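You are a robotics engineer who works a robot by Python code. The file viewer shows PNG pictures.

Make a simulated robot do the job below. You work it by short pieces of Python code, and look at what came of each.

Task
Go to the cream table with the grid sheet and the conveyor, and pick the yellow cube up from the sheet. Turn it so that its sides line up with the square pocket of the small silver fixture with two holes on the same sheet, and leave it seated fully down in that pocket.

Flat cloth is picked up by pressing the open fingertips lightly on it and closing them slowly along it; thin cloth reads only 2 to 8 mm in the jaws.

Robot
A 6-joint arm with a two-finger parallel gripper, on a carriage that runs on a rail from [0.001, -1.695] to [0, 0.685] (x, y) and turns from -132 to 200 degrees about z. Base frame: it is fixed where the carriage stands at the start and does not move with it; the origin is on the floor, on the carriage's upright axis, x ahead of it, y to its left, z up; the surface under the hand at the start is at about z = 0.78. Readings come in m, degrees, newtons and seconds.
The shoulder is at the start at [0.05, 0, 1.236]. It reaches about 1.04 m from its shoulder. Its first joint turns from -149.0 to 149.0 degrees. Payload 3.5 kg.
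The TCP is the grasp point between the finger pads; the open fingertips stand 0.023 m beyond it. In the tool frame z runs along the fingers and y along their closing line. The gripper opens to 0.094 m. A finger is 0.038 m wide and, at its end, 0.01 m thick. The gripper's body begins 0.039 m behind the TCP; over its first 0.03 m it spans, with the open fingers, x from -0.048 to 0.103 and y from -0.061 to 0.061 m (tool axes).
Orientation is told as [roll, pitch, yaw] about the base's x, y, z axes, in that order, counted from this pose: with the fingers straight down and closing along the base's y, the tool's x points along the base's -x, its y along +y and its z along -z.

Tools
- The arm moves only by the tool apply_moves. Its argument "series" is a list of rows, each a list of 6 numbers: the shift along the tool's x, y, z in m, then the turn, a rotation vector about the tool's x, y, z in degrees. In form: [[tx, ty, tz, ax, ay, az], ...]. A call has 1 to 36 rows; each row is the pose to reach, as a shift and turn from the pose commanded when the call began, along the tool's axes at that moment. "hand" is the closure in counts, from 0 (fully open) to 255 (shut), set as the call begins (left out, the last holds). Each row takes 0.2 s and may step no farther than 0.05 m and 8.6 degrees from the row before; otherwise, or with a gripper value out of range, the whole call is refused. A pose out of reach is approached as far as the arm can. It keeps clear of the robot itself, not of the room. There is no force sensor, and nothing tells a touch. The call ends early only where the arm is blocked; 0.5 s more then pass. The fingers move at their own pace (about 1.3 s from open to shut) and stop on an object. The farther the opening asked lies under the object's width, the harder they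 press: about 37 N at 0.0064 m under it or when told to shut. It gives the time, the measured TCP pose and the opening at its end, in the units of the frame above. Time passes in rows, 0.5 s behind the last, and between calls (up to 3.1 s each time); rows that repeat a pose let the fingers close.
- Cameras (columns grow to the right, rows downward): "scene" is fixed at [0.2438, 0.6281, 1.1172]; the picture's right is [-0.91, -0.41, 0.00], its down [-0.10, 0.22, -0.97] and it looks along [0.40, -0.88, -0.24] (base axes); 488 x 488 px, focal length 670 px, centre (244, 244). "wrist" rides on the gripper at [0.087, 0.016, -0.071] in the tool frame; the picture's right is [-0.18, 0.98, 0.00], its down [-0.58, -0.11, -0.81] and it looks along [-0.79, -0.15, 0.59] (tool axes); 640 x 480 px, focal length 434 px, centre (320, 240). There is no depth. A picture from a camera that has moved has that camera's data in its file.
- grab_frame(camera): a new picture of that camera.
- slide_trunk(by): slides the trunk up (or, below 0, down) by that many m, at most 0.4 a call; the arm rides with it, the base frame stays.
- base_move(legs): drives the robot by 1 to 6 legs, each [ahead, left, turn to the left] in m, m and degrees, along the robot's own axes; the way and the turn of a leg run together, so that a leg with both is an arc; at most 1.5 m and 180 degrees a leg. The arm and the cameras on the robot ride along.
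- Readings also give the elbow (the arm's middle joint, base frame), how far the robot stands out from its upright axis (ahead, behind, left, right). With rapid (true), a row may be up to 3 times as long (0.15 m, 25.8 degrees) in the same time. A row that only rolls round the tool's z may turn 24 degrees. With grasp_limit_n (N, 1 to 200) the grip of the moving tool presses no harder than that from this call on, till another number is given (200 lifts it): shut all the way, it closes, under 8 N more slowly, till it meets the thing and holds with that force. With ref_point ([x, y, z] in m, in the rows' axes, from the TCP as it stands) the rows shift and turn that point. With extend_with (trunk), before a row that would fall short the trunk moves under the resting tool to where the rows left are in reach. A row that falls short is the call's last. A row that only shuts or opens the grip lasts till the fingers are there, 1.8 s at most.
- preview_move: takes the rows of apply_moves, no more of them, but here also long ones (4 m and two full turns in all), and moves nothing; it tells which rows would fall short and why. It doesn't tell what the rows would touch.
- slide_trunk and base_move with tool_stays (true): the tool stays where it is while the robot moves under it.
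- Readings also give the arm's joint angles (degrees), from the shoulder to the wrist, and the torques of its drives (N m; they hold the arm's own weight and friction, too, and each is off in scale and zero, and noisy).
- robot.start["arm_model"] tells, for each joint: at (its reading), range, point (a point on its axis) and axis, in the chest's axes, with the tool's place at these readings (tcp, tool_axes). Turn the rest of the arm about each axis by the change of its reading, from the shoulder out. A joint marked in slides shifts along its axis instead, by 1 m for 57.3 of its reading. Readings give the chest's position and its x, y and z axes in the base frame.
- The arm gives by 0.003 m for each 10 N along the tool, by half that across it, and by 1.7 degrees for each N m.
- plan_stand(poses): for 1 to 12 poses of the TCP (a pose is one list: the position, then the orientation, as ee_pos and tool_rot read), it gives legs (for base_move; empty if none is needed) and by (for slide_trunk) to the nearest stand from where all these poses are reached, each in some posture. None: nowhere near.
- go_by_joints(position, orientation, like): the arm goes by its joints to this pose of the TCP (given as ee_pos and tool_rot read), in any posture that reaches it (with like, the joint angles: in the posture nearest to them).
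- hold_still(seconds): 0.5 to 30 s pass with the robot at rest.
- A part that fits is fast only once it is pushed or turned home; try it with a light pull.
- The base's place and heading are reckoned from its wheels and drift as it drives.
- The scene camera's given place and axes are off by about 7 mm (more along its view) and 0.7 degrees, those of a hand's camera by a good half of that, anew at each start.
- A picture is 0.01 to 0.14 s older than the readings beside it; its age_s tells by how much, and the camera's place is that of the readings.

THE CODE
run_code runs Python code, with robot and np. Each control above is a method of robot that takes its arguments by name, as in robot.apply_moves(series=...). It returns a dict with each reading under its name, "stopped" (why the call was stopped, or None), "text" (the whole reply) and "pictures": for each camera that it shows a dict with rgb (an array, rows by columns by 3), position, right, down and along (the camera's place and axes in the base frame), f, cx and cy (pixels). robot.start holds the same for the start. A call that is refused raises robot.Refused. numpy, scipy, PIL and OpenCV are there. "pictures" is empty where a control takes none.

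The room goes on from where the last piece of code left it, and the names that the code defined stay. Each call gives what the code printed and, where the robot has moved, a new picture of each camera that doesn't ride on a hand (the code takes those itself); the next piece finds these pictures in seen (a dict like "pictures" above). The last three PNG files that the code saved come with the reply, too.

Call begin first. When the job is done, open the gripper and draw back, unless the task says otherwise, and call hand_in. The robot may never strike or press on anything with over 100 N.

Request:
begin()

```text
The code runs in /workdir/runs/start0.
t: 0.0
ee_pos: [0.5165, 0.0016, 1.0636]
tool_rot: [0.0, 0.1, 0.1]
gripper_width: 0.094
joint angles: [-0.2, 0.0, 1.9, 1.9, 0.0, -90.0, 0.2]
joint torques: [-0.16, -0.03, 0.22, 0.19, 0.0, -0.03, 0.01]
elbow: [0.4124, -0.0003, 1.2376]
trunk travel left (down, up): [-0.761, 0.209]
robot x, y, heading: [-0.0004, -0.0001, 0.0]
stands out: [0.563, 0.218, 0.895, 1.905]
chest position: [-0.0011, 0.0007, 1.2365]
chest axes: [[1.0, 0.0, 0.0], [0.0, 1.0, 0.0], [0.0, 0.0, 1.0]]
at 0 s; pictures: scene
```

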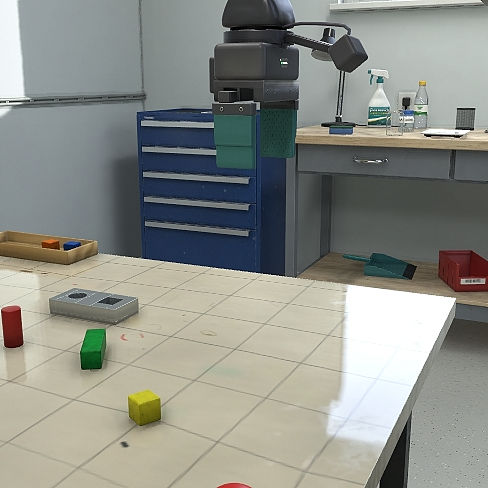

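```python
from PIL import Image
import cv2
print(robot.start.keys())
print(robot.start['text'])
print(robot.start['arm_model'])
r=robot.grab_frame(camera='wrist')
print(r['text'])
p=r['pictures']['wrist']
print({k:v for k,v in p.items() if k!='rgb'})
Image.fromarray(p['rgb']).save('w0.png')
s=robot.start['pictures']['scene']
print({k:v for k,v in s.items() if k!='rgb'})
Image.fromarray(s['rgb']).resize((976,976),Image.LANCZOS).save('s0.png')
```

```text
dict_keys(['stopped', 'text', 't', 'ee_pos', 'tool_rot', 'gripper_width', 'joint angles', 'joint torques', 'elbow', 'trunk travel left (down, up)', 'robot x, y, heading', 'stands out', 'chest position', 'chest axes', 'pictures', 'arm_model'])
t: 0.0
ee_pos: [0.5165, 0.0016, 1.0636]
tool_rot: [0.0, 0.1, 0.1]
gripper_width: 0.094
joint angles: [-0.2, 0.0, 1.9, 1.9, 0.0, -90.0, 0.2]
joint torques: [-0.16, -0.03, 0.22, 0.19, 0.0, -0.03, 0.01]
elbow: [0.4124, -0.0003, 1.2376]
trunk travel left (down, up): [-0.761, 0.209]
robot x, y, heading: [-0.0004, -0.0001, 0.0]
stands out: [0.563, 0.218, 0.895, 1.905]
chest position: [-0.0011, 0.0007, 1.2365]
chest axes: [[1.0, 0.0, 0.0], [0.0, 1.0, 0.0], [0.0, 0.0, 1.0]]
{'at': [-0.2, 0.0, 1.86, 1.86, -0.02, -89.98, 0.21], 'range': [[-147.0, 147.0], [0.0, 0.0], [0.0, 14.0], [0.0, 14.0], [-164.0, 164.0], [-115.0, 115.0], [-172.0, 172.0]], 'point': [[0.05, 0.0, -0.11], [0.05, 0.0, 0.0], [0.3625, 0.0011, 0.0], [0.415, 0.0013, 0.0], [0.415, 0.0013, 0.0], [0.515, 0.0016, 0.0], [0.515, 0.0016, -0.065]], 'axis': [[0.0, 0.0, -1.0], [0.0, 0.0, 0.0], [1.0, 0.0035, 0.0], [1.0, 0.0035, 0.0], [1.0, 0.0035, 0.0], [0.0035, -1.0, 0.0003], [0.0004, -0.0003, -1.0]], 'slides': [False, False, True, True, False, False, False], 'tcp': [0.5151, 0.0016, -0.172], 'tool_axes': [[-1.0, 0.0002, -0.0004], [0.0002, 1.0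, -0.0003], [0.0004, -0.0003, -1.0]]}
taken
{'position': array([0.4292, 0.0176, 1.1359]), 'right': array([1.850e-01, 9.828e-01, 3.000e-04]), 'down': array([ 0.5815, -0.1096,  0.8062]), 'along': array([ 0.7922, -0.149 , -0.5917]), 'f': 434.2, 'cx': 320.0, 'cy': 240.0, 'age_s': 0.028}
{'position': array([0.2438, 0.6281, 1.1172]), 'right': array([-0.9105, -0.4135,  0.    ]), 'down': array([-0.0989,  0.2178, -0.971 ]), 'along': array([ 0.4015, -0.8841, -0.2392]), 'f': 670.4, 'cx': 244.0, 'cy': 244.0, 'age_s': 0.058}
at 0 s; pictures: w0.png, s0.png
```

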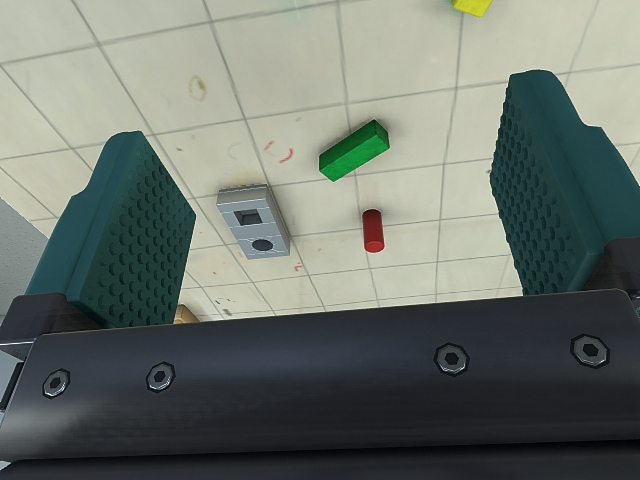

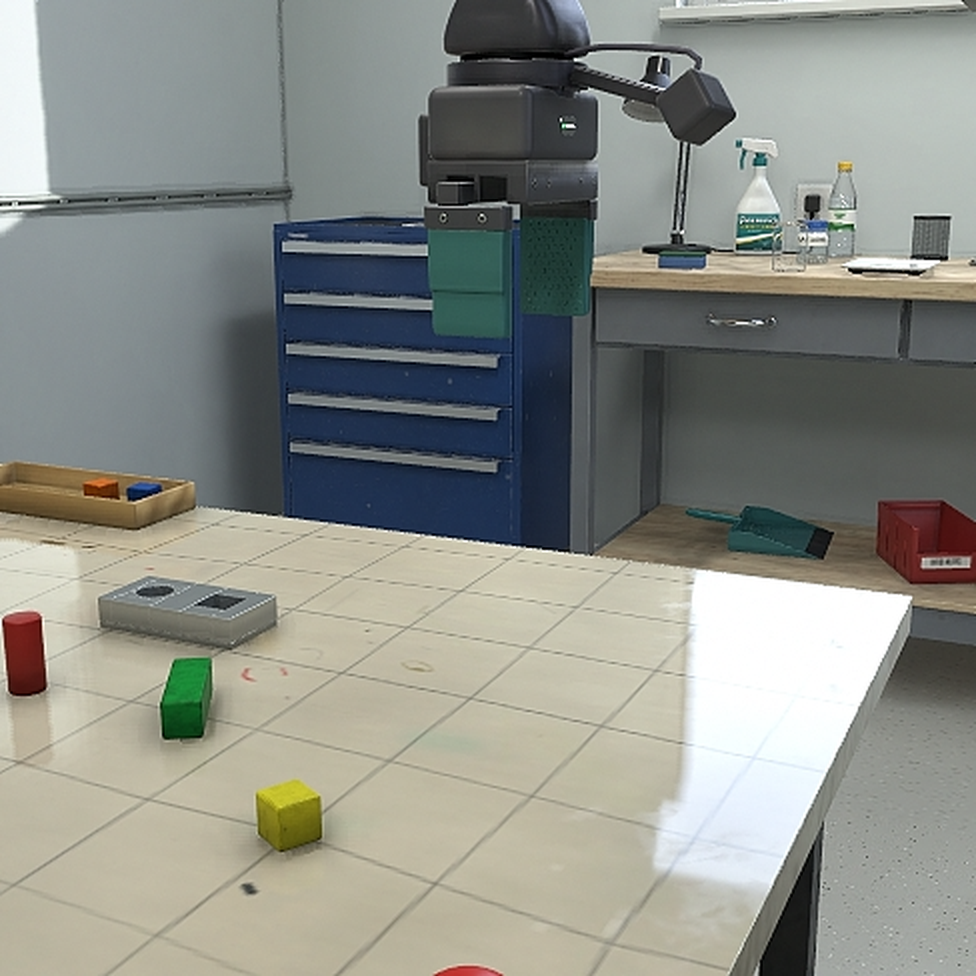

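```python
from scipy.spatial.transform import Rotation as Rot
def ray(p,u,v):
    d=p['along']+p['right']*(u-p['cx'])/p['f']+p['down']*(v-p['cy'])/p['f']
    return np.array(p['position']),d/np.linalg.norm(d)
def onz(p,u,v,z):
    o,d=ray(p,u,v); return o+d*(z-o[2])/d[2]
def proj(p,X):
    d=np.array(X)-p['position']; z=d@p['along']
    return np.array([p['cx']+p['f']*(d@p['right'])/z,p['cy']+p['f']*(d@p['down'])/z])
def tri(obs):
    A=np.zeros((3,3));b=np.zeros(3)
    for p,u,v in obs:
        o,d=ray(p,u,v);M=np.eye(3)-np.outer(d,d);A+=M;b+=M@o
    X=np.linalg.solve(A,b)
    return X,[np.round(proj(p,X)-[u,v],1) for p,u,v in obs]
w0=p;s0=s
print('pocket',tri([(w0,247.5,217),(s0,109.5,301)]))
print('hole',tri([(w0,262,245),(s0,77,296)]))
print('red top',tri([(w0,374,246),(s0,11,309)]))
print('cube',onz(s0,145,398,0.805),onz(s0,145,425,0.78),onz(w0,472,5,0.80))
for uv in [(455,298),(370,488),(98,254)]: print(onz(s0,*uv,0.78))
```

```text
pocket (array([ 0.81361386, -0.14482402,  0.80025036]), [array([-0.5, -1.1]), array([-0.7, -0.6])])
hole (array([ 0.87246098, -0.14433111,  0.80038632]), [array([-0.5, -1.2]), array([-0.7, -0.8])])
red top (array([0.86159426, 0.00232324, 0.82859886]), [array([-0.5, -1.6]), array([-1. , -1.2])])
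cube [0.5904352  0.10602029 0.805     ] [0.58631068 0.11409718 0.78      ] [0.60638948 0.10072    0.8       ]
[ 0.35743328 -0.43073301  0.78      ]
[0.35440326 0.12592174 0.78      ]
[ 1.03908671 -0.42304053  0.78      ]
at 0 s; pictures: none, as the robot has not moved
```

```python
R0=np.diag([-1.,1,-1])
def Rof(rpy): return Rot.from_euler('xyz',rpy,degrees=True).as_matrix()@R0
def rpyof(R): return Rot.from_matrix(R@R0.T).as_euler('xyz',degrees=True)
last=robot.start
shots=[]
def upd(r):
    global last
    if 'ee_pos' in r: last=r
    return r
def st():
    print('t',last['t'],'pos',last['ee_pos'],'rot',last['tool_rot'],'w',last['gripper_width'],'stop',last['stopped'],'q',last['joint angles'],'tq',last['joint torques'])
cmdP=np.array(last['ee_pos']);cmdR=Rof(last['tool_rot'])
def rows_to(P,R,step=0.03,astep=6,P0=None,Rr=None):
    P0=cmdP if P0 is None else P0; Rr=cmdR if Rr is None else Rr
    d=Rr.T@(np.array(P)-P0); rv=Rot.from_matrix(Rr.T@R).as_rotvec(degrees=True)
    n=int(max(1,np.ceil(np.linalg.norm(d)/step),np.ceil(np.linalg.norm(rv)/astep)))
    return [list(map(float,np.r_[d,rv]*(i+1)/n)) for i in range(n)]
def move(P,rpy,step=0.03,astep=6,hold=1,**kw):
    global cmdP,cmdR
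    R=Rof(rpy); rows=rows_to(P,R,step,astep)
    assert len(rows)+hold<=36,len(rows)
    rows+= [rows[-1]]*hold
    r=upd(robot.apply_moves(series=rows,**kw))
    if r['stopped']:
        print('STOPPED',r['text']); cmdP=np.array(r['ee_pos']);cmdR=Rof(r['tool_rot'])
    else:
        cmdP=np.array(P,float);cmdR=R
    st(); return r
def snap(name=None,cam='wrist'):
    r=robot.grab_frame(camera=cam); p=dict(r['pictures'][cam])
    p['ee']=np.array(last['ee_pos']);p['rot']=np.array(last['tool_rot']);p['w']=last['gripper_width'];p['q']=last['joint angles']
    if cam=='wrist': shots.append(p)
    if name: Image.fromarray(p['rgb']).save(name)
    return p
w0['ee']=np.array(last['ee_pos']);w0['rot']=np.array(last['tool_rot']);shots.append(w0)
r=move([0.5165,0.0016,1.10],[0,0,45]); print(r['text'], r['pictures'].keys())
w1=snap('w1.png')
```

```text
t 0.8 pos [0.5164, 0.0015, 1.0636] rot [0.0, 0.0, 3.1] w 0.094 stop None q [-0.2, 0.0, 1.9, 1.9, 0.0, -90.0, -2.8] tq [-0.29, 0.0, 0.2, 0.25, -0.02, -0.03, 0.05]
t: 0.8
ee_pos: [0.5164, 0.0015, 1.0636]
tool_rot: [0.0, 0.0, 3.1]
gripper_width: 0.094
joint angles: [-0.2, 0.0, 1.9, 1.9, 0.0, -90.0, -2.8]
joint torques: [-0.29, 0.0, 0.2, 0.25, -0.02, -0.03, 0.05]
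elbow: [0.4124, -0.0003, 1.2376]
out of reach, approached as far as the arm can: row 1 (row 1: the arm can't take that pose from this posture; short by 0.005 m and 3.0 degrees)
joints allow a turn about the tool's z of: [170.0, -170.0]
trunk travel left (down, up): [-0.761, 0.209]
robot x, y, heading: [-0.0004, -0.0001, 0.0]
stands out: [0.564, 0.219, 0.895, 1.905]
chest position: [-0.0011, 0.0007, 1.2365]
chest axes: [[1.0, 0.0, 0.0], [0.0, 1.0, 0.0], [0.0, 0.0, 1.0]] dict_keys([])
at 1 s; pictures: scene, w1.png
```

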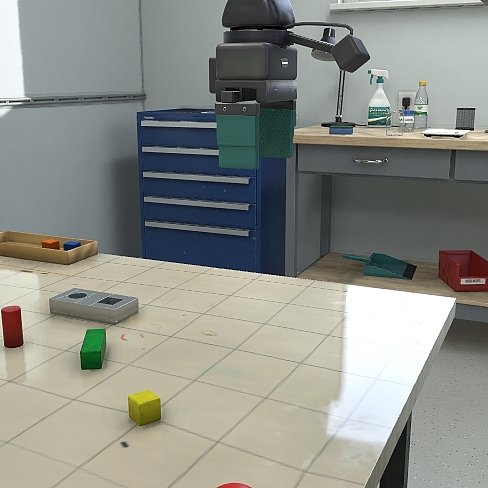

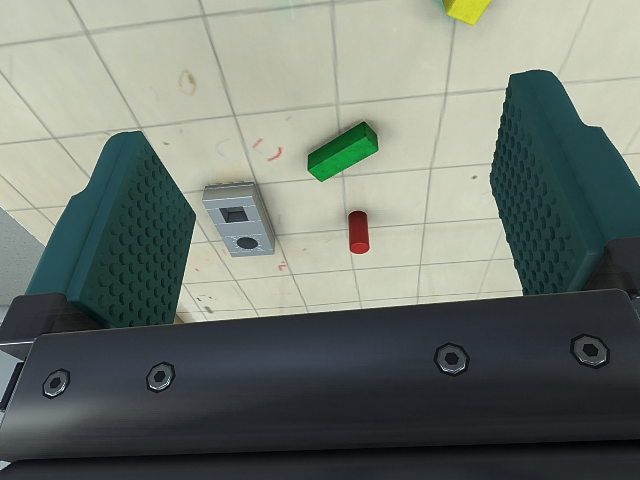

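```python
LW=0.172
def sync():
    global cmdP,cmdR
    cmdP=np.array(last['ee_pos']);cmdR=Rof(last['tool_rot'])
def movexy(xy,rpy,step=0.03,astep=6,hold=1,**kw):
    """xy of TCP; wrist centre height is kept"""
    global cmdP,cmdR
    R=Rof(rpy); wz=cmdP[2]-LW*cmdR[2,2]
    rv=Rot.from_matrix(cmdR.T@R).as_rotvec(degrees=True)
    dxy=np.array(xy)-cmdP[:2]
    n=int(max(1,np.ceil(np.linalg.norm(dxy)/step),np.ceil(np.linalg.norm(rv)/astep)))
    rows=[]
    for i in range(n):
        f=(i+1)/n; Ri=cmdR@Rot.from_rotvec(rv*f,degrees=True).as_matrix()
        P=np.r_[cmdP[:2]+dxy*f, wz+LW*Ri[2,2]]
        rows.append(list(map(float,np.r_[cmdR.T@(P-cmdP),rv*f])))
    rows+=[rows[-1]]*hold
    r=upd(robot.apply_moves(series=rows,**kw))
    if r['stopped'] or 'out of reach' in r['text']:
        print('SHORT',r['text']); sync()
    else:
        cmdP=P;cmdR=R
    st(); return r
def trunk(by,**kw):
    global cmdP
    r=upd(robot.slide_trunk(by=float(by),**kw))
    if r['stopped']: print('STOPPED',r['text']); sync()
    else: cmdP=cmdP+[0,0,by]
    st(); return r
sync()
r=trunk(0.05); print(r['text'])
r=movexy([0.5165,0.0016],[0,0,45])
w2=snap('w2.png')
r=movexy([0.5165,0.0016],[0,0,85])
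w3=snap('w3.png')
```

```text
t 1.9 pos [0.515, 0.0008, 1.1136] rot [0.0, 0.0, 2.9] w 0.094 stop None q [-0.2, 0.0, 1.9, 1.9, 0.0, -90.0, -2.7] tq [-0.22, -0.01, 0.18, 0.16, -0.02, -0.04, 0.01]
t: 1.9
ee_pos: [0.515, 0.0008, 1.1136]
tool_rot: [0.0, 0.0, 2.9]
gripper_width: 0.094
joint angles: [-0.2, 0.0, 1.9, 1.9, 0.0, -90.0, -2.7]
joint torques: [-0.22, -0.01, 0.18, 0.16, -0.02, -0.04, 0.01]
elbow: [0.4118, 0.0017, 1.2844]
trunk travel left (down, up): [-0.811, 0.159]
robot x, y, heading: [-0.0004, -0.0001, 0.0]
stands out: [0.564, 0.218, 0.895, 1.905]
chest position: [0.0009, -0.0002, 1.2865]
chest axes: [[1.0, 0.0, 0.0], [0.0, 1.0, 0.0], [0.0, 0.0, 1.0]]
t 3.7 pos [0.5148, 0.0007, 1.1136] rot [0.0, 0.0, 44.9] w 0.094 stop None q [-0.2, 0.0, 1.9, 1.9, 0.1, -90.0, -44.8] tq [-0.17, 0.01, -0.02, -0.01, -0.04, -0.03, 0.0]
t 5.4 pos [0.5151, 0.0009, 1.1136] rot [0.2, 0.0, 85.0] w 0.094 stop None q [-0.2, 0.0, 1.9, 1.9, 0.1, -90.1, -84.8] tq [-0.46, 0.0, 0.47, 0.44, -0.05, -0.05, 0.05]
at 5 s; pictures: scene, w2.png, w3.png
```

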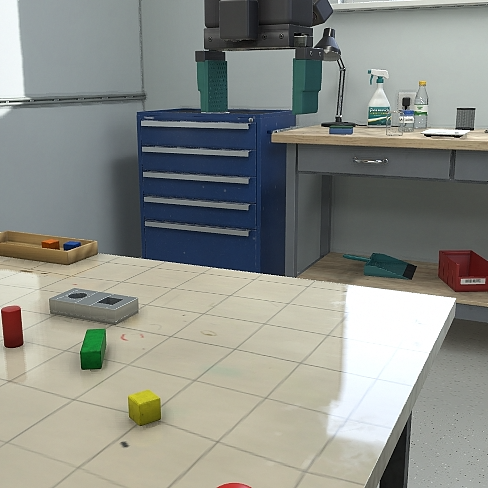

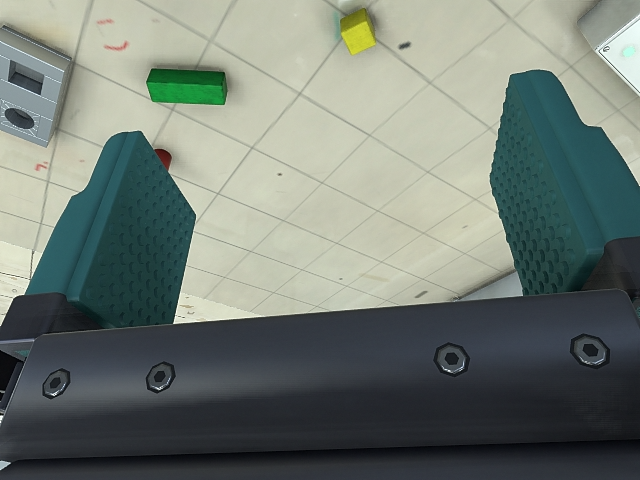

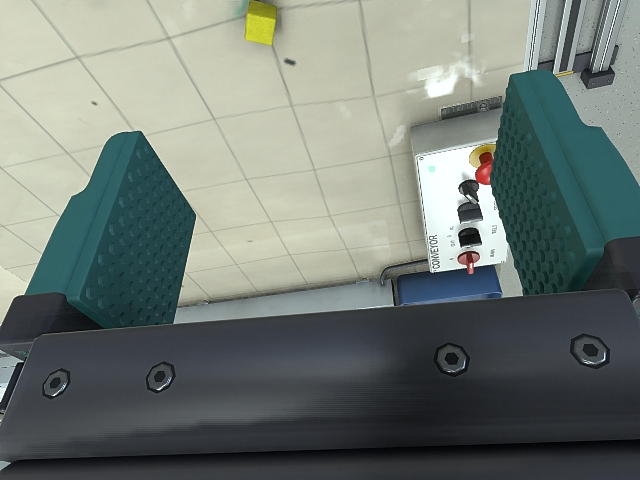

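```python
print(tri([(w2,358,33),(w3,261,24),(s0,145,400)]))
print(onz(w3,470,200,0.84),onz(w3,486,175,0.86))
r=movexy([0.58,0.10],[0,0,0])
r=trunk(-0.21)
c1=snap('c1.png')
r=movexy([0.585,0.09],[0,0,45])
c2=snap('c2.png')
r=movexy([0.585,0.115],[0,0,-45])
c3=snap('c3.png')
```

```text
(array([0.59600648, 0.09737171, 0.79721293]), [array([-2.2,  0.2]), array([1.6, 1.5]), array([0.2, 0.4])])
[0.42395104 0.34312109 0.84      ] [0.41149731 0.28176216 0.86      ]
t 9.0 pos [0.5793, 0.1005, 1.1132] rot [-0.1, -0.1, -0.1] w 0.094 stop None q [-10.7, 0.0, 4.0, 4.0, -0.2, -89.9, 10.9] tq [-0.56, 0.0, 0.34, 0.42, 0.0, -0.01, -0.03]
t 11.7 pos [0.5796, 0.0997, 0.9036] rot [-0.1, -0.1, 0.0] w 0.094 stop None q [-10.7, 0.0, 4.0, 4.0, -0.2, -89.9, 10.8] tq [-0.17, 0.04, 0.11, 0.16, 0.0, -0.05, 0.0]
t 13.6 pos [0.5848, 0.0897, 0.9033] rot [0.0, -0.2, 44.7] w 0.094 stop None q [-9.5, 0.0, 4.1, 4.1, 0.1, -89.8, -35.1] tq [-0.62, 0.04, 0.44, 0.44, -0.07, -0.06, 0.0]
t 17.3 pos [0.5843, 0.1161, 0.9028] rot [-0.1, 0.1, -45.2] w 0.094 stop None q [-12.1, 0.0, 4.2, 4.2, 0.0, -90.2, 57.3] tq [0.03, 0.0, 0.05, -0.03, 0.03, 0.04, -0.03]
at 17 s; pictures: scene, c1.png, c2.png, c3.png
```

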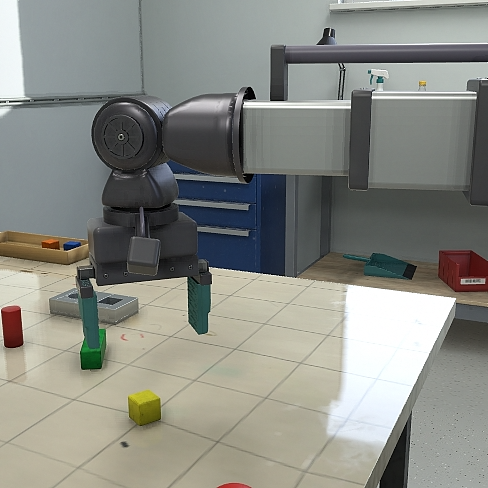

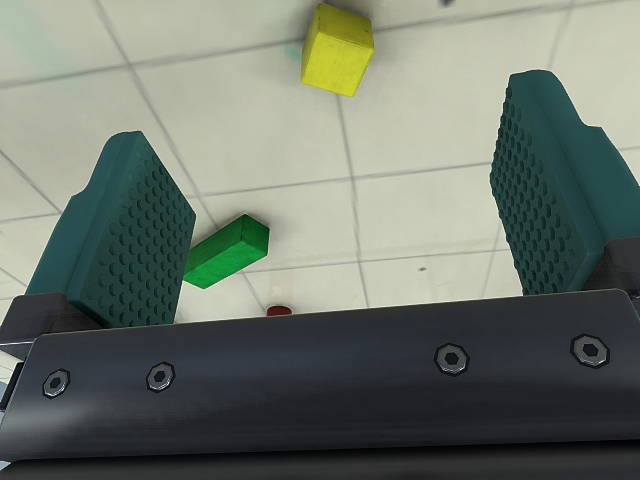

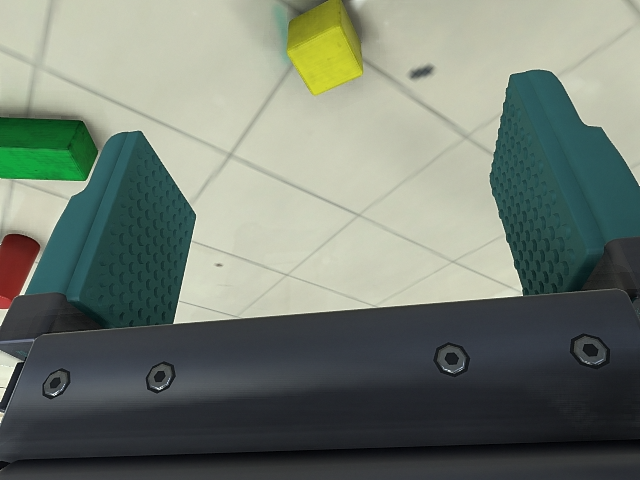

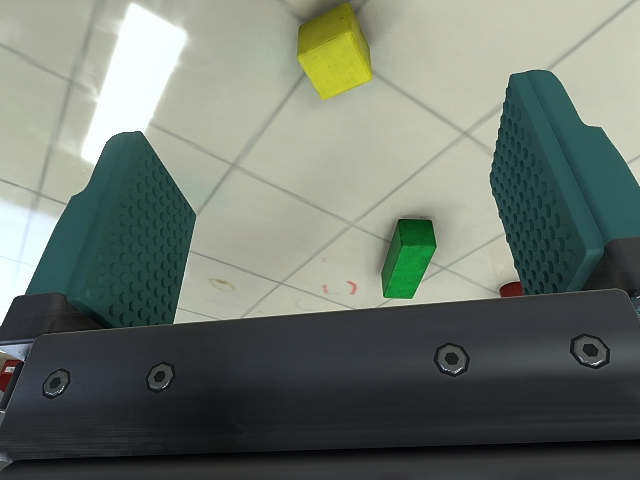

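```python
def zoom(p,u0,v0,w,h,k,name=None,pts=None,lines=None,gamma=1.0,grid=10):
    im=p['rgb']
    M=np.array([[k,0,-k*u0+ (k-1)/2*0],[0,k,-k*v0]],float)
    z=cv2.warpAffine(im,M,(w*k,h*k),flags=cv2.INTER_CUBIC)
    if gamma!=1: z=(255*(z/255.)**gamma).astype(np.uint8)
    z=np.ascontiguousarray(z)
    if grid:
        for u in range((u0//grid+1)*grid,u0+w,grid):
            cv2.line(z,((u-u0)*k,0),((u-u0)*k,6),(255,0,0),1);cv2.putText(z,str(u),((u-u0)*k-12,18),0,0.35,(255,0,0),1)
        for v in range((v0//grid+1)*grid,v0+h,grid):
            cv2.line(z,(0,(v-v0)*k),(6,(v-v0)*k),(255,0,0),1);cv2.putText(z,str(v),(8,(v-v0)*k+4),0,0.35,(255,0,0),1)
    T=lambda q:(int(round((q[0]-u0)*k*16)),int(round((q[1]-v0)*k*16)))
    for q in (pts if pts is not None else []): cv2.circle(z,T(q),32,(255,0,255),1,cv2.LINE_AA,4)
    for a,b in (lines if lines is not None else []): cv2.line(z,T(a),T(b),(255,0,0),1,cv2.LINE_AA,4)
    if name: Image.fromarray(z).save(name)
    return z
zs=[zoom(c,280,0,100,105,6) for c in (c1,c2,c3)]
Image.fromarray(np.hstack(zs)).save('z.png')
```

```text
at 17 s; pictures: z.png
```

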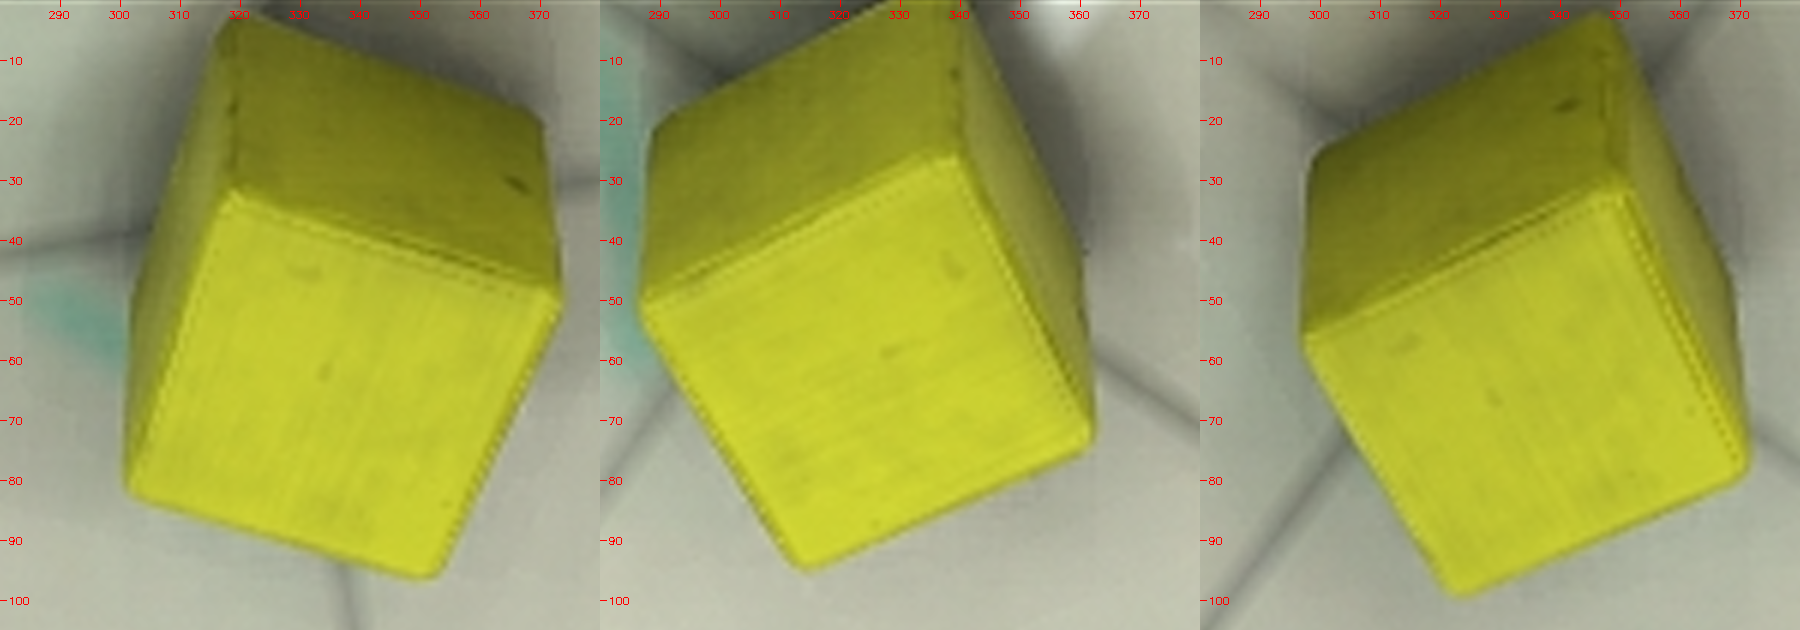

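```python
cc={0:[(318,31),(374.5,48.5),(352.5,97.5),(300,82)],1:[(339.5,24),(363.5,74),(313.5,96),(286,50)],2:[(350,29),(372.5,79),(322.5,100.5),(296.5,56)]}
def quad(p,uv,z):
    X=np.array([onz(p,*q,z) for q in uv]); e=np.roll(X,-1,0)-X
    print('ctr',X.mean(0).round(4),'sides',np.linalg.norm(e,axis=1).round(4),'ang',((np.degrees(np.arctan2(e[:,1],e[:,0]))+45)%90-45).round(1)); return X
for z in (0.80,0.805,0.81):
  for i,c in enumerate((c1,c2,c3)): quad(c,cc[i],z)
r=trunk(0.02)
r=movexy([0.78,-0.145],[0,0,0])
f1=snap('f1.png')
r=movexy([0.79,-0.17],[0,0,50])
f2=snap('f2.png')
r=movexy([0.79,-0.12],[0,0,-45])
f3=snap('f3.png')
```

```text
ctr [0.6017 0.1031 0.8   ] sides [0.0252 0.0257 0.0258 0.0252] ang [-28.3 -28.6 -29.4 -29.9]
ctr [0.6003 0.1025 0.8   ] sides [0.0255 0.0254 0.0257 0.0252] ang [-29.  -29.  -29.5 -29.5]
ctr [0.6017 0.0995 0.8   ] sides [0.0259 0.0255 0.0254 0.0256] ang [-29.3 -28.8 -29.1 -27.9]
ctr [0.5986 0.1035 0.805 ] sides [0.0245 0.025  0.0251 0.0245] ang [-28.3 -28.6 -29.4 -29.9]
ctr [0.5978 0.1007 0.805 ] sides [0.0248 0.0247 0.025  0.0245] ang [-29.  -29.  -29.5 -29.5]
ctr [0.5998 0.102  0.805 ] sides [0.0251 0.0248 0.0247 0.0249] ang [-29.3 -28.8 -29.1 -27.9]
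ctr [0.5954 0.1039 0.81  ] sides [0.0238 0.0242 0.0243 0.0238] ang [-28.3 -28.6 -29.4 -29.9]
ctr [0.5953 0.099  0.81  ] sides [0.0241 0.024  0.0243 0.0238] ang [-29.  -29.  -29.5 -29.5]
ctr [0.5979 0.1045 0.81  ] sides [0.0244 0.0241 0.024  0.0241] ang [-29.3 -28.8 -29.1 -27.9]
t 18.3 pos [0.5846, 0.1141, 0.9232] rot [-0.1, 0.1, -45.2] w 0.094 stop None q [-12.1, 0.0, 4.2, 4.2, 0.0, -90.2, 57.3] tq [-0.06, 0.01, -0.05, -0.14, 0.0, -0.03, 0.01]
t 21.2 pos [0.7801, -0.1481, 0.9246] rot [0.0, -0.1, -0.3] w 0.094 stop None q [11.4, 0.0, 9.9, 9.9, -0.1, -89.9, -11.1] tq [-0.53, -0.01, 0.18, 0.13, -0.07, 0.03, 0.05]
t 23.4 pos [0.787, -0.1717, 0.9239] rot [0.2, -0.1, 49.8] w 0.094 stop None q [13.1, 0.0, 10.2, 10.2, 0.1, -90.0, -62.8] tq [0.16, 0.04, 0.33, 0.34, -0.02, -0.02, 0.0]
t 26.9 pos [0.7878, -0.1216, 0.9244] rot [-0.1, -0.1, -45.5] w 0.094 stop None q [9.3, 0.0, 10.0, 10.0, -0.2, -89.9, 36.2] tq [0.08, 0.01, 0.14, 0.21, -0.08, -0.09, 0.0]
at 27 s; pictures: scene, f1.png, f2.png, f3.png
```

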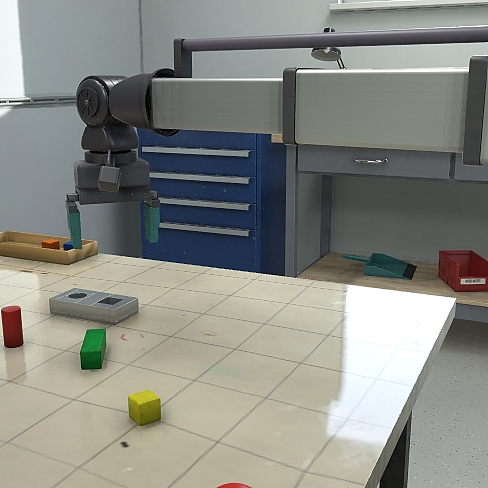

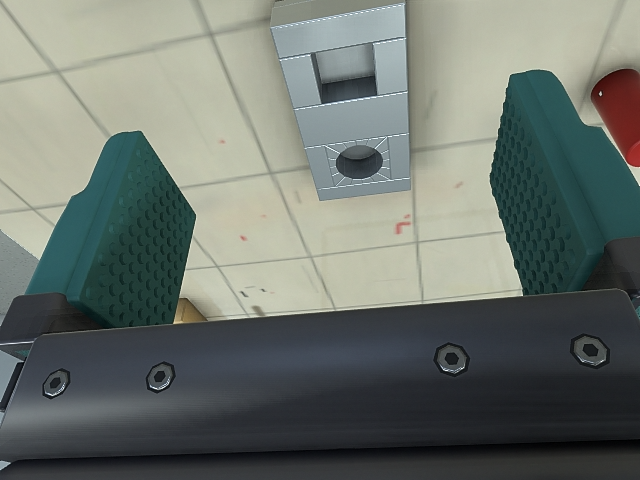

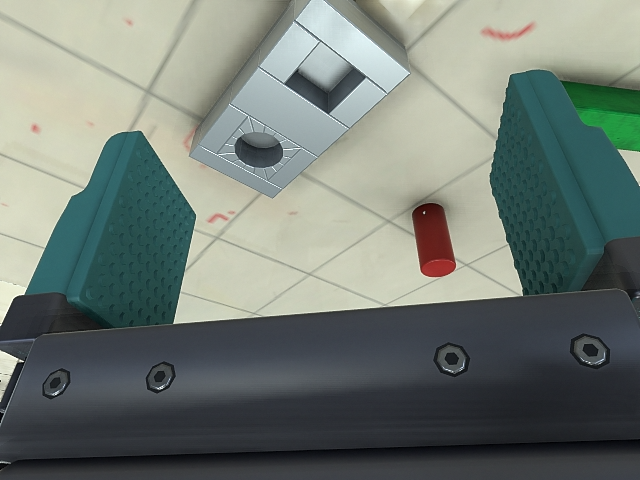

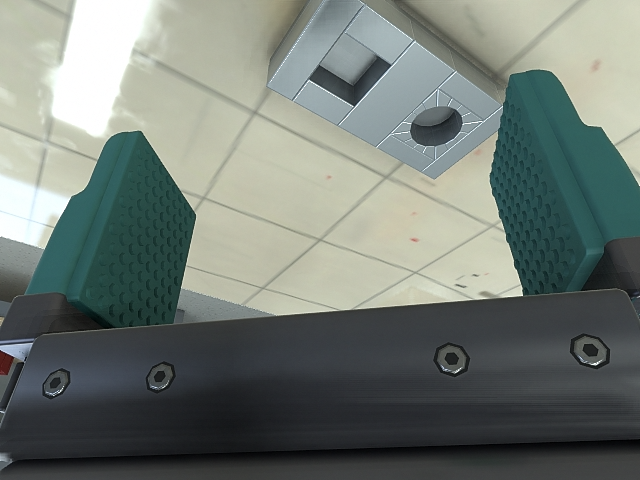

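```python
zoom(f1,260,0,170,210,5,'z1.png');zoom(f2,180,0,240,210,5,'z2.png');zoom(f3,260,0,250,190,5,'z3.png');
```

```text
at 27 s; pictures: z1.png, z2.png, z3.png
```

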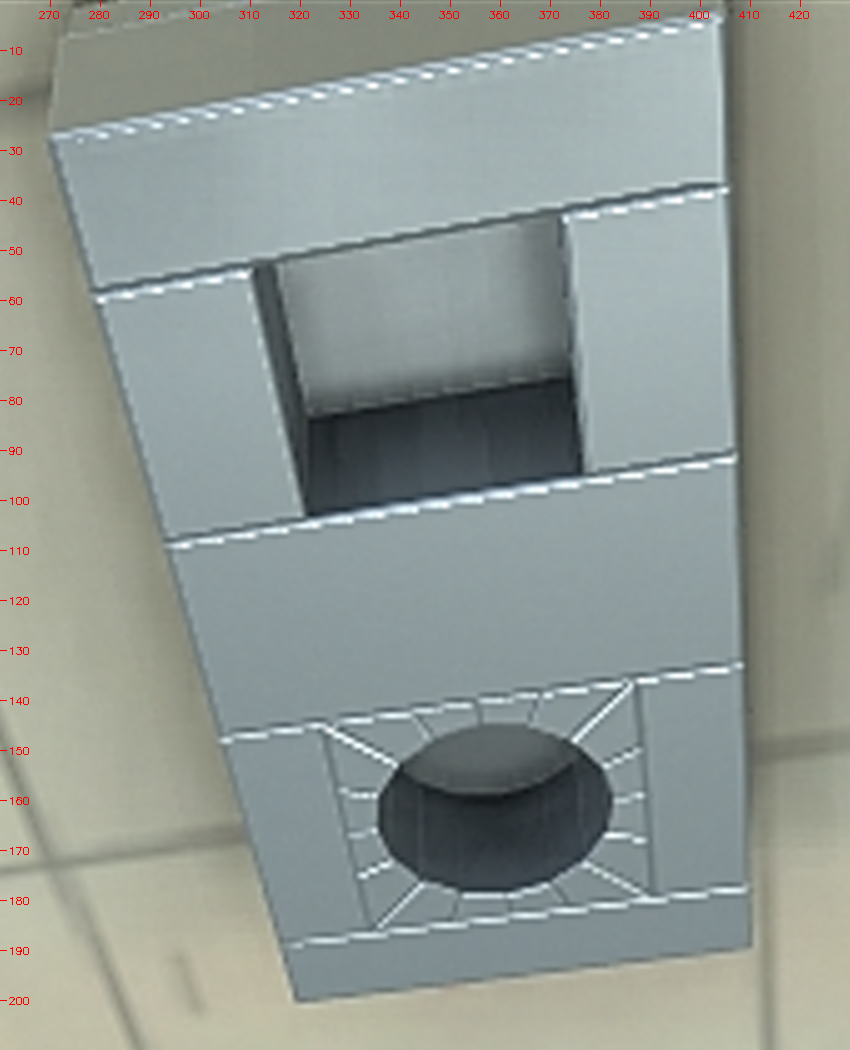

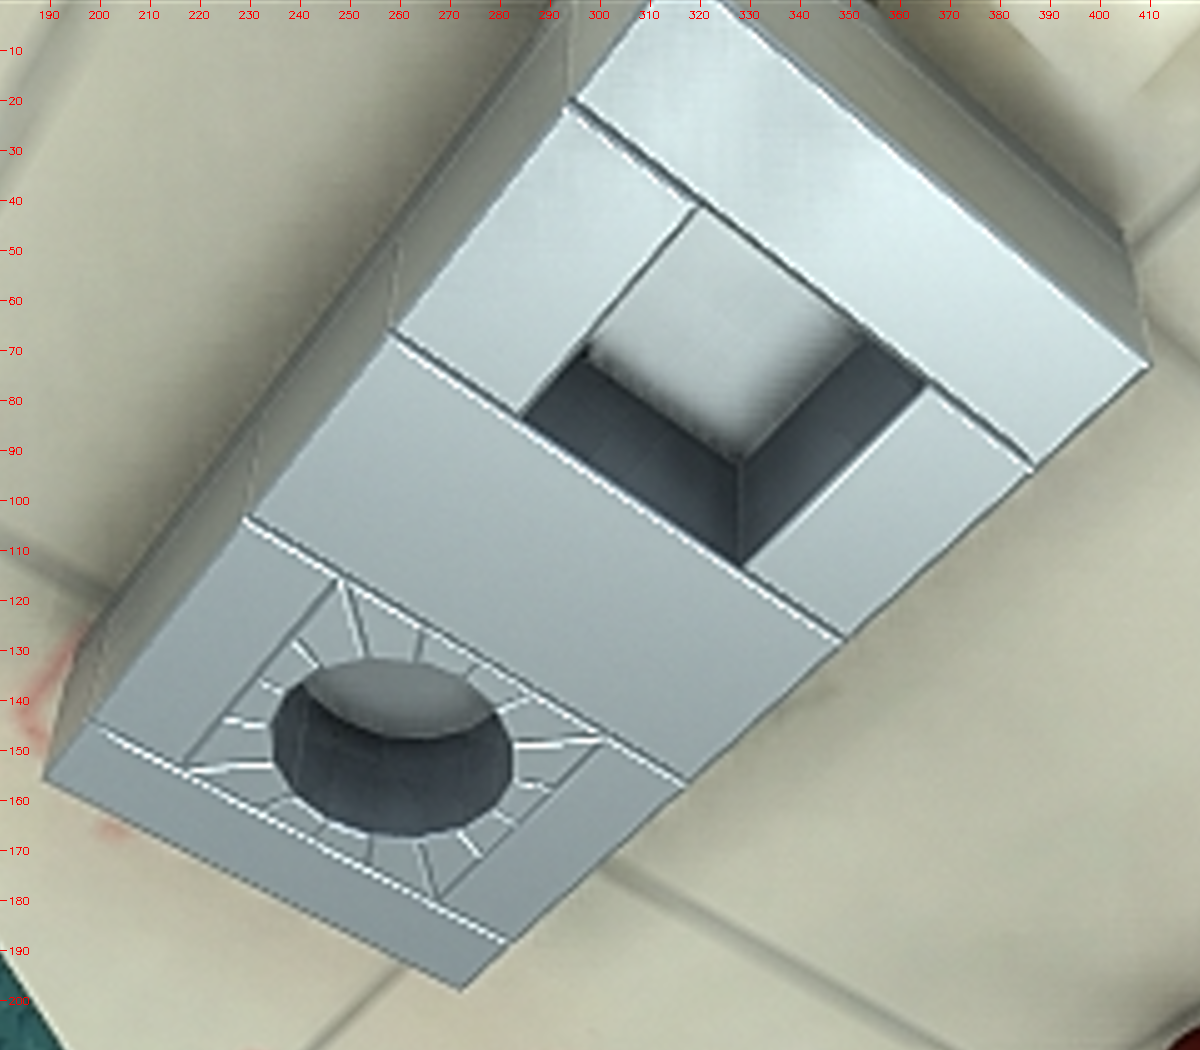

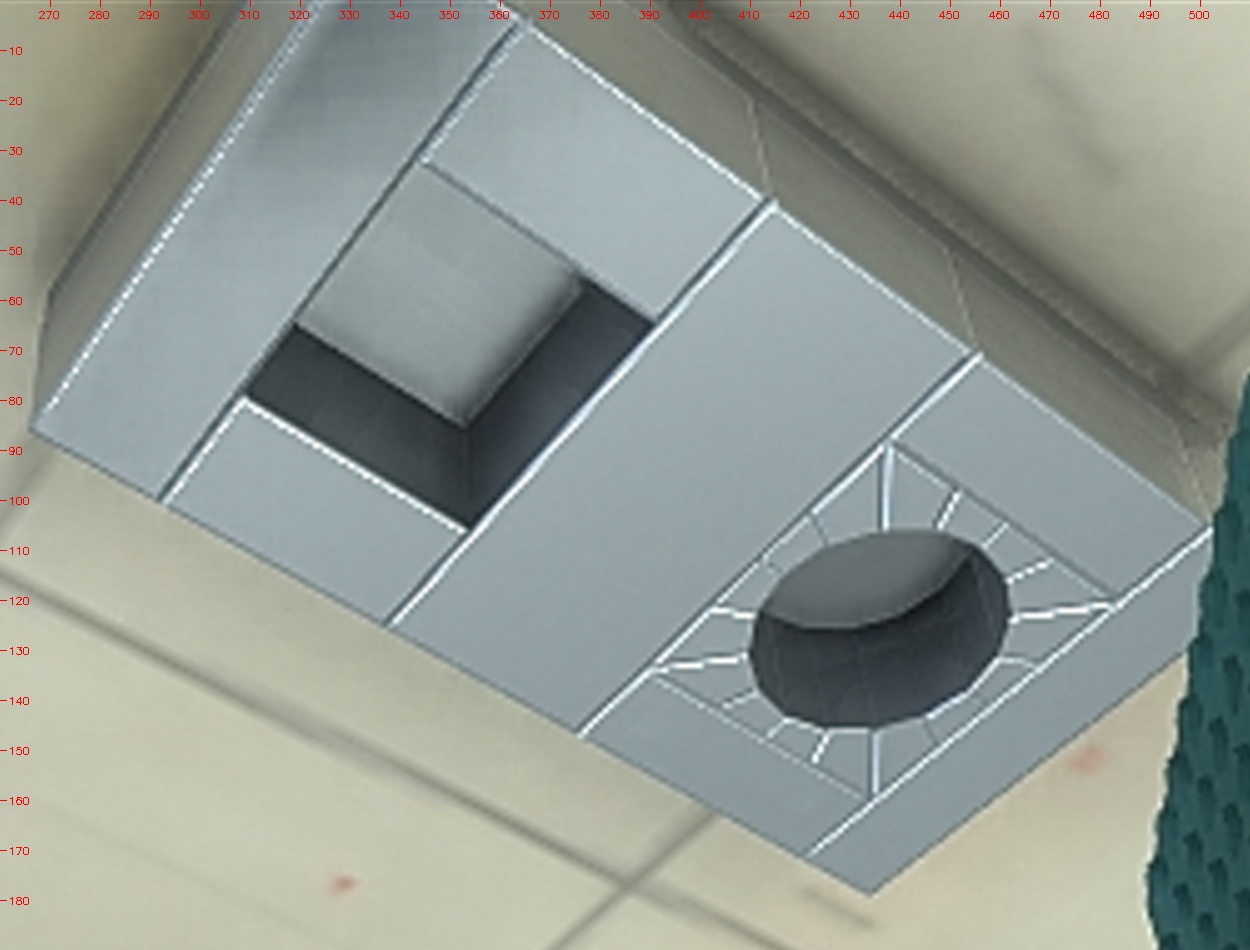

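```python
F={'Onm':[(270,26.5),None,(266,86)],'Onp':[(404.5,3),(410.5,73),None],'Ofm':[(319.3,200.3),(188.5,155.7),(434,179)],'Ofp':[(410,189.7),(272.3,198.2),None],
'Pnm':[(310.3,52.8),(320,40.7),(308.6,79)],'Pnp':[(372.8,42),(365.7,76.5),(344.3,32)],'Pfm':[(321,103.7),(284.3,83.7),(354,106)],'Pfp':[(376.7,95),(328.5,113.5),(391.5,64.7)],
'Bfm':[(321.5,83.5),None,(353.3,85.5)],'Bfp':[(374.3,75),(328,92),None],
'S1m':[(278.5,58.5),(294,20),(292,100.3)],'S1p':[(405.3,37),(386.5,94),(364.5,4)],'S2m':[(293,109),(257.7,66.5),(337.5,125.3)],'S2p':[(407.2,91),(349.3,128),(414,40)],
'S3m':[(304,147.7),(228.7,103),(376,147.3)],'S3p':[(408.3,132.7),(318,157),(455.7,70.5)]}
for k,v in F.items():
    X,e=tri([(p,*q) for p,q in zip((f1,f2,f3),v) if q]); print(k,X.round(4),np.array(e).tolist())
for p in shots:
    R=Rof(p['rot']); print((R.T@(p['position']-p['ee'])).round(4),(R.T@p['along']).round(4),(R.T@p['right']).round(4))
for p,i in ((f1,0),(f2,1),(f3,2)): quad(p,[F[k][i] for k in ('Pnm','Pnp','Pfp','Pfm')],0.80)
```

```text
Onm [ 0.7899 -0.1733  0.7996] [[-0.3, 2.0], [-0.8, -1.6]]
Onp [ 0.7891 -0.1122  0.801 ] [[-0.1, -0.6], [-0.2, 0.5]]
Ofm [ 0.9111 -0.1735  0.7998] [[0.2, 0.5], [-0.6, 0.6], [-0.8, -1.1]]
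Ofp [ 0.9106 -0.1128  0.8001] [[-0.1, -0.4], [-0.1, 0.4]]
Pnm [ 0.8052 -0.1574  0.8001] [[-0.0, 1.1], [-1.1, 1.2], [-1.5, -1.9]]
Pnp [ 0.8055 -0.1277  0.8001] [[-0.6, 1.3], [-1.1, 1.4], [-1.7, -2.7]]
Pfm [ 0.8341 -0.1575  0.8006] [[0.4, 0.5], [-1.0, 0.9], [-1.3, -1.3]]
Pfp [ 0.8344 -0.128   0.8005] [[0.1, 0.6], [-1.1, 1.3], [-1.6, -1.9]]
Bfm [ 0.8356 -0.1579  0.7808] [[-0.2, 1.2], [-0.4, -1.1]]
Bfp [ 0.8337 -0.1281  0.782 ] [[-0.3, -1.1], [-0.4, 1.1]]
S1m [ 0.8048 -0.1729  0.8006] [[0.5, 0.7], [-1.2, 1.0], [-1.4, -1.3]]
S1p [ 0.8055 -0.1126  0.8008] [[-0.5, 1.1], [-0.7, 0.9], [-1.3, -2.2]]
S2m [ 0.8346 -0.173   0.8003] [[0.3, 0.3], [-1.0, 1.0], [-1.1, -1.0]]
S2p [ 0.8346 -0.1125  0.8007] [[-0.3, 0.4], [-1.0, 1.5], [-1.4, -2.2]]
S3m [ 0.8628 -0.1734  0.8001] [[0.1, 0.3], [-0.9, 1.3], [-1.1, -1.4]]
S3p [ 0.8627 -0.1125  0.8007] [[0.0, 0.6], [-0.9, 1.2], [-1.4, -2.0]]
[ 0.0874  0.0162 -0.0721] [-0.793  -0.1504  0.5903] [-1.867e-01  9.825e-01 -6.000e-04]
[ 0.0876  0.0166 -0.0724] [-0.7918 -0.1504  0.5919] [-1.860e-01  9.826e-01  7.000e-04]
[ 0.0856  0.0168 -0.0717] [-0.7927 -0.148   0.5914] [-0.1846  0.9828 -0.0016]
[ 0.0865  0.0157 -0.0727] [-0.7932 -0.1502  0.5901] [-1.857e-01  9.826e-01  5.000e-04]
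[ 0.087   0.0169 -0.0715] [-0.7932 -0.1499  0.5903] [-1.859e-01  9.825e-01 -4.000e-04]
[ 0.0864  0.0162 -0.0727] [-0.7911 -0.1519  0.5926] [-0.1873  0.9822  0.002 ]
[ 0.0856  0.0148 -0.0735] [-0.7925 -0.1498  0.5911] [-0.1844  0.9828  0.0021]
[ 0.0874  0.0171 -0.0716] [-0.7914 -0.15    0.5927] [-0.1844  0.9829  0.0026]
[ 0.0848  0.0162 -0.071 ] [-0.7929 -0.1522  0.5901] [-0.187   0.9823  0.0021]
[ 0.0873  0.0174 -0.0709] [-0.7939 -0.1478  0.5898] [-1.833e-01  9.831e-01 -4.000e-04]
ctr [ 0.8196 -0.1426  0.8   ] sides [0.03   0.0294 0.0297 0.0294] ang [-0.5 -1.4 -0.3 -0.8]
ctr [ 0.8191 -0.1425  0.8   ] sides [0.0296 0.029  0.0293 0.0292] ang [-0.2 -0.1  0.1  0.4]
ctr [ 0.8212 -0.1432  0.8   ] sides [0.0297 0.029  0.0295 0.029 ] ang [-0.9 -0.6 -0.9 -0.2]
at 27 s; pictures: none, as the robot has not moved
```

```python
from scipy.optimize import least_squares
def camR(p): return np.array([p['right'],p['down'],p['along']]).T
def adj(p,m,e=np.zeros(6)):
    Rc=camR(p); q=dict(p)
    q['position']=np.array(p['position'])+Rc@m[:3]+e[:3]
    Rn=Rot.from_rotvec(e[3:]).as_matrix()@Rc@Rot.from_rotvec(m[3:]).as_matrix()
    q['right'],q['down'],q['along']=Rn.T; return q
views=[f1,f2,f3,c1,c2,c3]
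obs=[];names=list(F)
for j,k in enumerate(names):
    for i,q in enumerate(F[k]):
        if q: obs.append((i,j,q))
def sq(c,a,yaw,z):
    R=Rot.from_euler('z',yaw,degrees=True).as_matrix()
    return np.array([np.r_[c[:2],z]+R@np.array([sx*a/2,sy*a/2,0]) for sx,sy in((-1,-1),(-1,1),(1,1),(1,-1))])
X0=np.array([tri([(p,*q) for p,q in zip((f1,f2,f3),F[k]) if q])[0] for k in names])
def res(x):
    m=x[:6];E=x[6:42].reshape(6,6);cu=x[42:47];X=x[47:].reshape(-1,3)
    V=[adj(p,m,e) for p,e in zip(views,E)]
    r=[(proj(V[i],X[j])-q)/0.4 for i,j,q in obs]
    S=sq(cu[:2],cu[2],cu[3],cu[4])
    for i in range(3):
        for q in cc[i]:
            d=[proj(V[3+i],s_)-q for s_ in S]; r.append(min(d,key=np.linalg.norm)/0.7)
    r+= [m[:3]/0.003,m[3:]/0.006,(E[:,:3]/0.0006).ravel(),(E[:,3:]/0.0015).ravel()]
    top=[j for j,k in enumerate(names) if k[0]!='B']
    r.append((X[top,2]-X[top,2].mean())/0.0002)
    return np.concatenate(r)
x0=np.r_[np.zeros(42),0.599,0.102,0.025,-29,0.805,X0.ravel()]
so=least_squares(res,x0,x_scale='jac');x=so.x
sd=np.sqrt(np.diag(np.linalg.inv(so.jac.T@so.jac)))
mount=x[:6];print('cost',so.cost,len(so.fun));print('mount',x[:3].round(4),np.degrees(x[3:6]).round(2),sd[:3].round(4),np.degrees(sd[3:6]).round(2));print('cube',x[42:47].round(4),sd[42:47].round(4))
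XF=dict(zip(names,x[47:].reshape(-1,3)))
for k in XF: print(k,XF[k].round(4))
print(np.mean([XF[k] for k in('Pnm','Pnp','Pfp','Pfm')],0))
```

```text
cost 20.79921673596795 166
mount [-0.001   0.0006  0.0008] [-0.32 -0.06 -0.03] [0.0009 0.003  0.003 ] [0.16 0.28 0.23]
cube [ 5.99500e-01  1.01000e-01  2.46000e-02 -2.90344e+01  8.06900e-01] [0.0007 0.0006 0.0007 0.4508 0.0059]
Onm [ 0.7892 -0.1735  0.8047]
Onp [ 0.79   -0.1139  0.8047]
Ofm [ 0.9088 -0.1742  0.8046]
Ofp [ 0.9094 -0.1146  0.8047]
Pnm [ 0.805  -0.1584  0.8046]
Pnp [ 0.8052 -0.1291  0.8045]
Pfm [ 0.8335 -0.1585  0.8047]
Pfp [ 0.8338 -0.1295  0.8047]
Bfm [ 0.834  -0.1585  0.7864]
Bfp [ 0.8337 -0.1297  0.7867]
S1m [ 0.8047 -0.1736  0.8048]
S1p [ 0.8054 -0.1142  0.8047]
S2m [ 0.8339 -0.1737  0.8047]
S2p [ 0.8341 -0.1142  0.8047]
S3m [ 0.8615 -0.1741  0.8047]
S3p [ 0.8617 -0.1143  0.8047]
[ 0.81937835 -0.14385171  0.80461787]
at 27 s; pictures: none, as the robot has not moved
```

```python
def est():
    # blend the reading into the tracked commanded pose
    global cmdP,cmdR
    print('cmd',cmdP.round(4),rpyof(cmdR).round(2),'meas',last['ee_pos'],last['tool_rot'])
cmdP=cmdP+np.array([-0.0017,-0.002,0.0002]); cmdR=Rof([0,0,-45.3]); est()
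r=movexy([0.5995,0.101],[0,0,-29],hold=2); est()
r=trunk(-0.065); est()
g1=snap('g1.png')
```

```text
cmd [ 0.7883 -0.122   0.9238] [  0.    0.  -45.3] meas [0.7878, -0.1216, 0.9244] [-0.1, -0.1, -45.5]
t 29.6 pos [0.5969, 0.1019, 0.9245] rot [0.0, -0.1, -29.1] w 0.094 stop None q [-10.6, 0.0, 4.5, 4.5, -0.1, -90.0, 39.6] tq [0.18, 0.02, 0.28, 0.32, 0.08, -0.09, -0.03]
cmd [0.5995 0.101  0.9238] [  0.   0. -29.] meas [0.5969, 0.1019, 0.9245] [0.0, -0.1, -29.1]
t 30.9 pos [0.5969, 0.1007, 0.8593] rot [0.0, -0.1, -29.1] w 0.094 stop None q [-10.6, 0.0, 4.5, 4.5, -0.1, -90.0, 39.6] tq [-0.18, 0.0, -0.04, -0.02, 0.0, -0.02, 0.01]
cmd [0.5995 0.101  0.8588] [  0.   0. -29.] meas [0.5969, 0.1007, 0.8593] [0.0, -0.1, -29.1]
at 31 s; pictures: scene, g1.png
```

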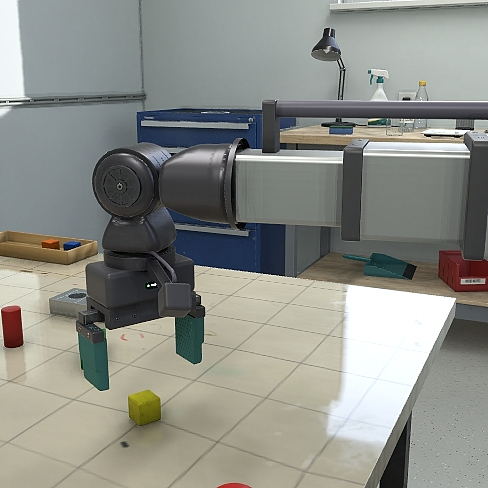

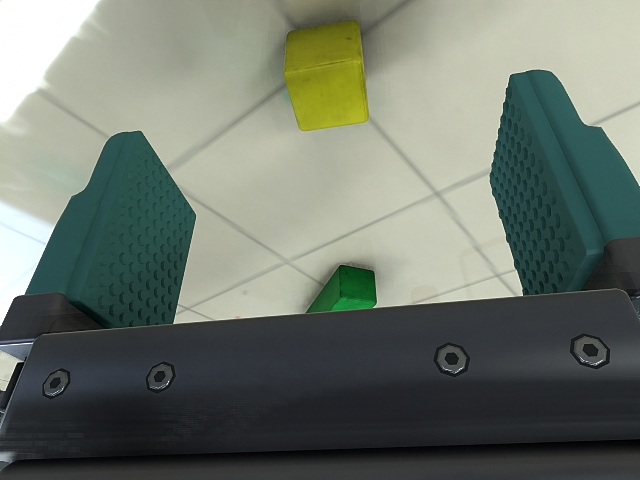

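```python
def grip(h,n=2,**kw):
    r=upd(robot.apply_moves(series=[[0,0,0,0,0,0]]*n,hand=h,**kw)); st(); return r
r=grip(255,8)
g2=snap('g2.png'); sg2=snap(None,'scene')
r=grip(140,6)
g3=snap('g3.png'); sg3=snap(None,'scene')
Image.fromarray(np.hstack([zoom(q,70,300,140,140,6) for q in (sg2,sg3)])).save('z.png')
def tcp_from_cam(p):
    Rc=camR(p); Rt=Rc@RCT.T; return p['position']-Rt@OFF, rpyof(Rt)
RCT=Rot.from_matrix([Rof(p['rot']).T@camR(p) for p in shots]).mean().as_matrix()
OFF=np.mean([Rof(p['rot']).T@(p['position']-p['ee']) for p in shots],0);print(OFF,RCT)
for p in shots: a,b=tcp_from_cam(p); print(a.round(4),b.round(2),p['ee'],p['rot'])
```

```text
t 34.0 pos [0.5969, 0.1006, 0.8593] rot [0.0, -0.1, -29.1] w 0.0001 stop None q [-10.6, 0.0, 4.5, 4.5, -0.1, -90.0, 39.6] tq [-0.2, 0.05, -0.08, 0.03, -0.02, -0.03, 0.0]
t 36.2 pos [0.597, 0.1006, 0.8594] rot [0.0, -0.1, -29.1] w 0.0425 stop None q [-10.6, 0.0, 4.5, 4.5, -0.1, -90.0, 39.6] tq [-0.07, 0.0, 0.09, 0.47, 0.02, -0.02, 0.02]
[ 0.08650787  0.01669952 -0.07184104] [[-0.18483021 -0.58125835 -0.7924497 ]
 [ 0.98276993 -0.10847583 -0.14965378]
 [ 0.00102587 -0.80645628  0.59129284]]
[5.157e-01 1.000e-03 1.064e+00] [ 0.08  0.02 -0.01] [0.5165 0.0016 1.0636] [0.  0.1 0.1]
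[0.5152 0.0012 1.0641] [0.02 0.04 3.03] [0.5164 0.0015 1.0636] [0.  0.  3.1]
[0.5152 0.0016 1.1134] [ 1.500e-01 -2.000e-02  4.491e+01] [5.1480e-01 7.0000e-04 1.1136e+00] [ 0.   0.  44.9]
[5.1620e-01 9.0000e-04 1.1146e+00] [ 0.21 -0.09 84.95] [5.1510e-01 9.0000e-04 1.1136e+00] [ 0.2  0.  85. ]
[0.5792 0.0999 0.9033] [-0.03 -0.18 -0.06] [0.5796 0.0997 0.9036] [-0.1 -0.1  0. ]
[0.5853 0.0892 0.904 ] [-3.000e-02 -1.000e-01  4.456e+01] [0.5848 0.0897 0.9033] [ 0.  -0.2 44.7]
[0.5836 0.1141 0.9045] [ -0.16   0.1  -45.17] [0.5843 0.1161 0.9028] [ -0.1   0.1 -45.2]
[ 0.7791 -0.1477  0.9242] [-0.07  0.01 -0.27] [ 0.7801 -0.1481  0.9246] [ 0.  -0.1 -0.3]
[ 0.7887 -0.1709  0.9232] [ 0.12 -0.17 49.67] [ 0.787  -0.1717  0.9239] [ 0.2 -0.1 49.8]
[ 0.788  -0.1206  0.9236] [-4.000e-02 -2.200e-01 -4.541e+01] [ 0.7878 -0.1216  0.9244] [ -0.1  -0.1 -45.5]
[0.5976 0.1016 0.8586] [ -0.04  -0.03 -28.96] [0.5969 0.1007 0.8593] [  0.   -0.1 -29.1]
[0.5976 0.1016 0.8587] [ -0.05  -0.03 -28.97] [0.5969 0.1006 0.8593] [  0.   -0.1 -29.1]
[0.5976 0.1016 0.8587] [ -0.05  -0.03 -28.97] [0.597  0.1006 0.8594] [  0.   -0.1 -29.1]
at 36 s; pictures: scene, g2.png, g3.png, z.png
```

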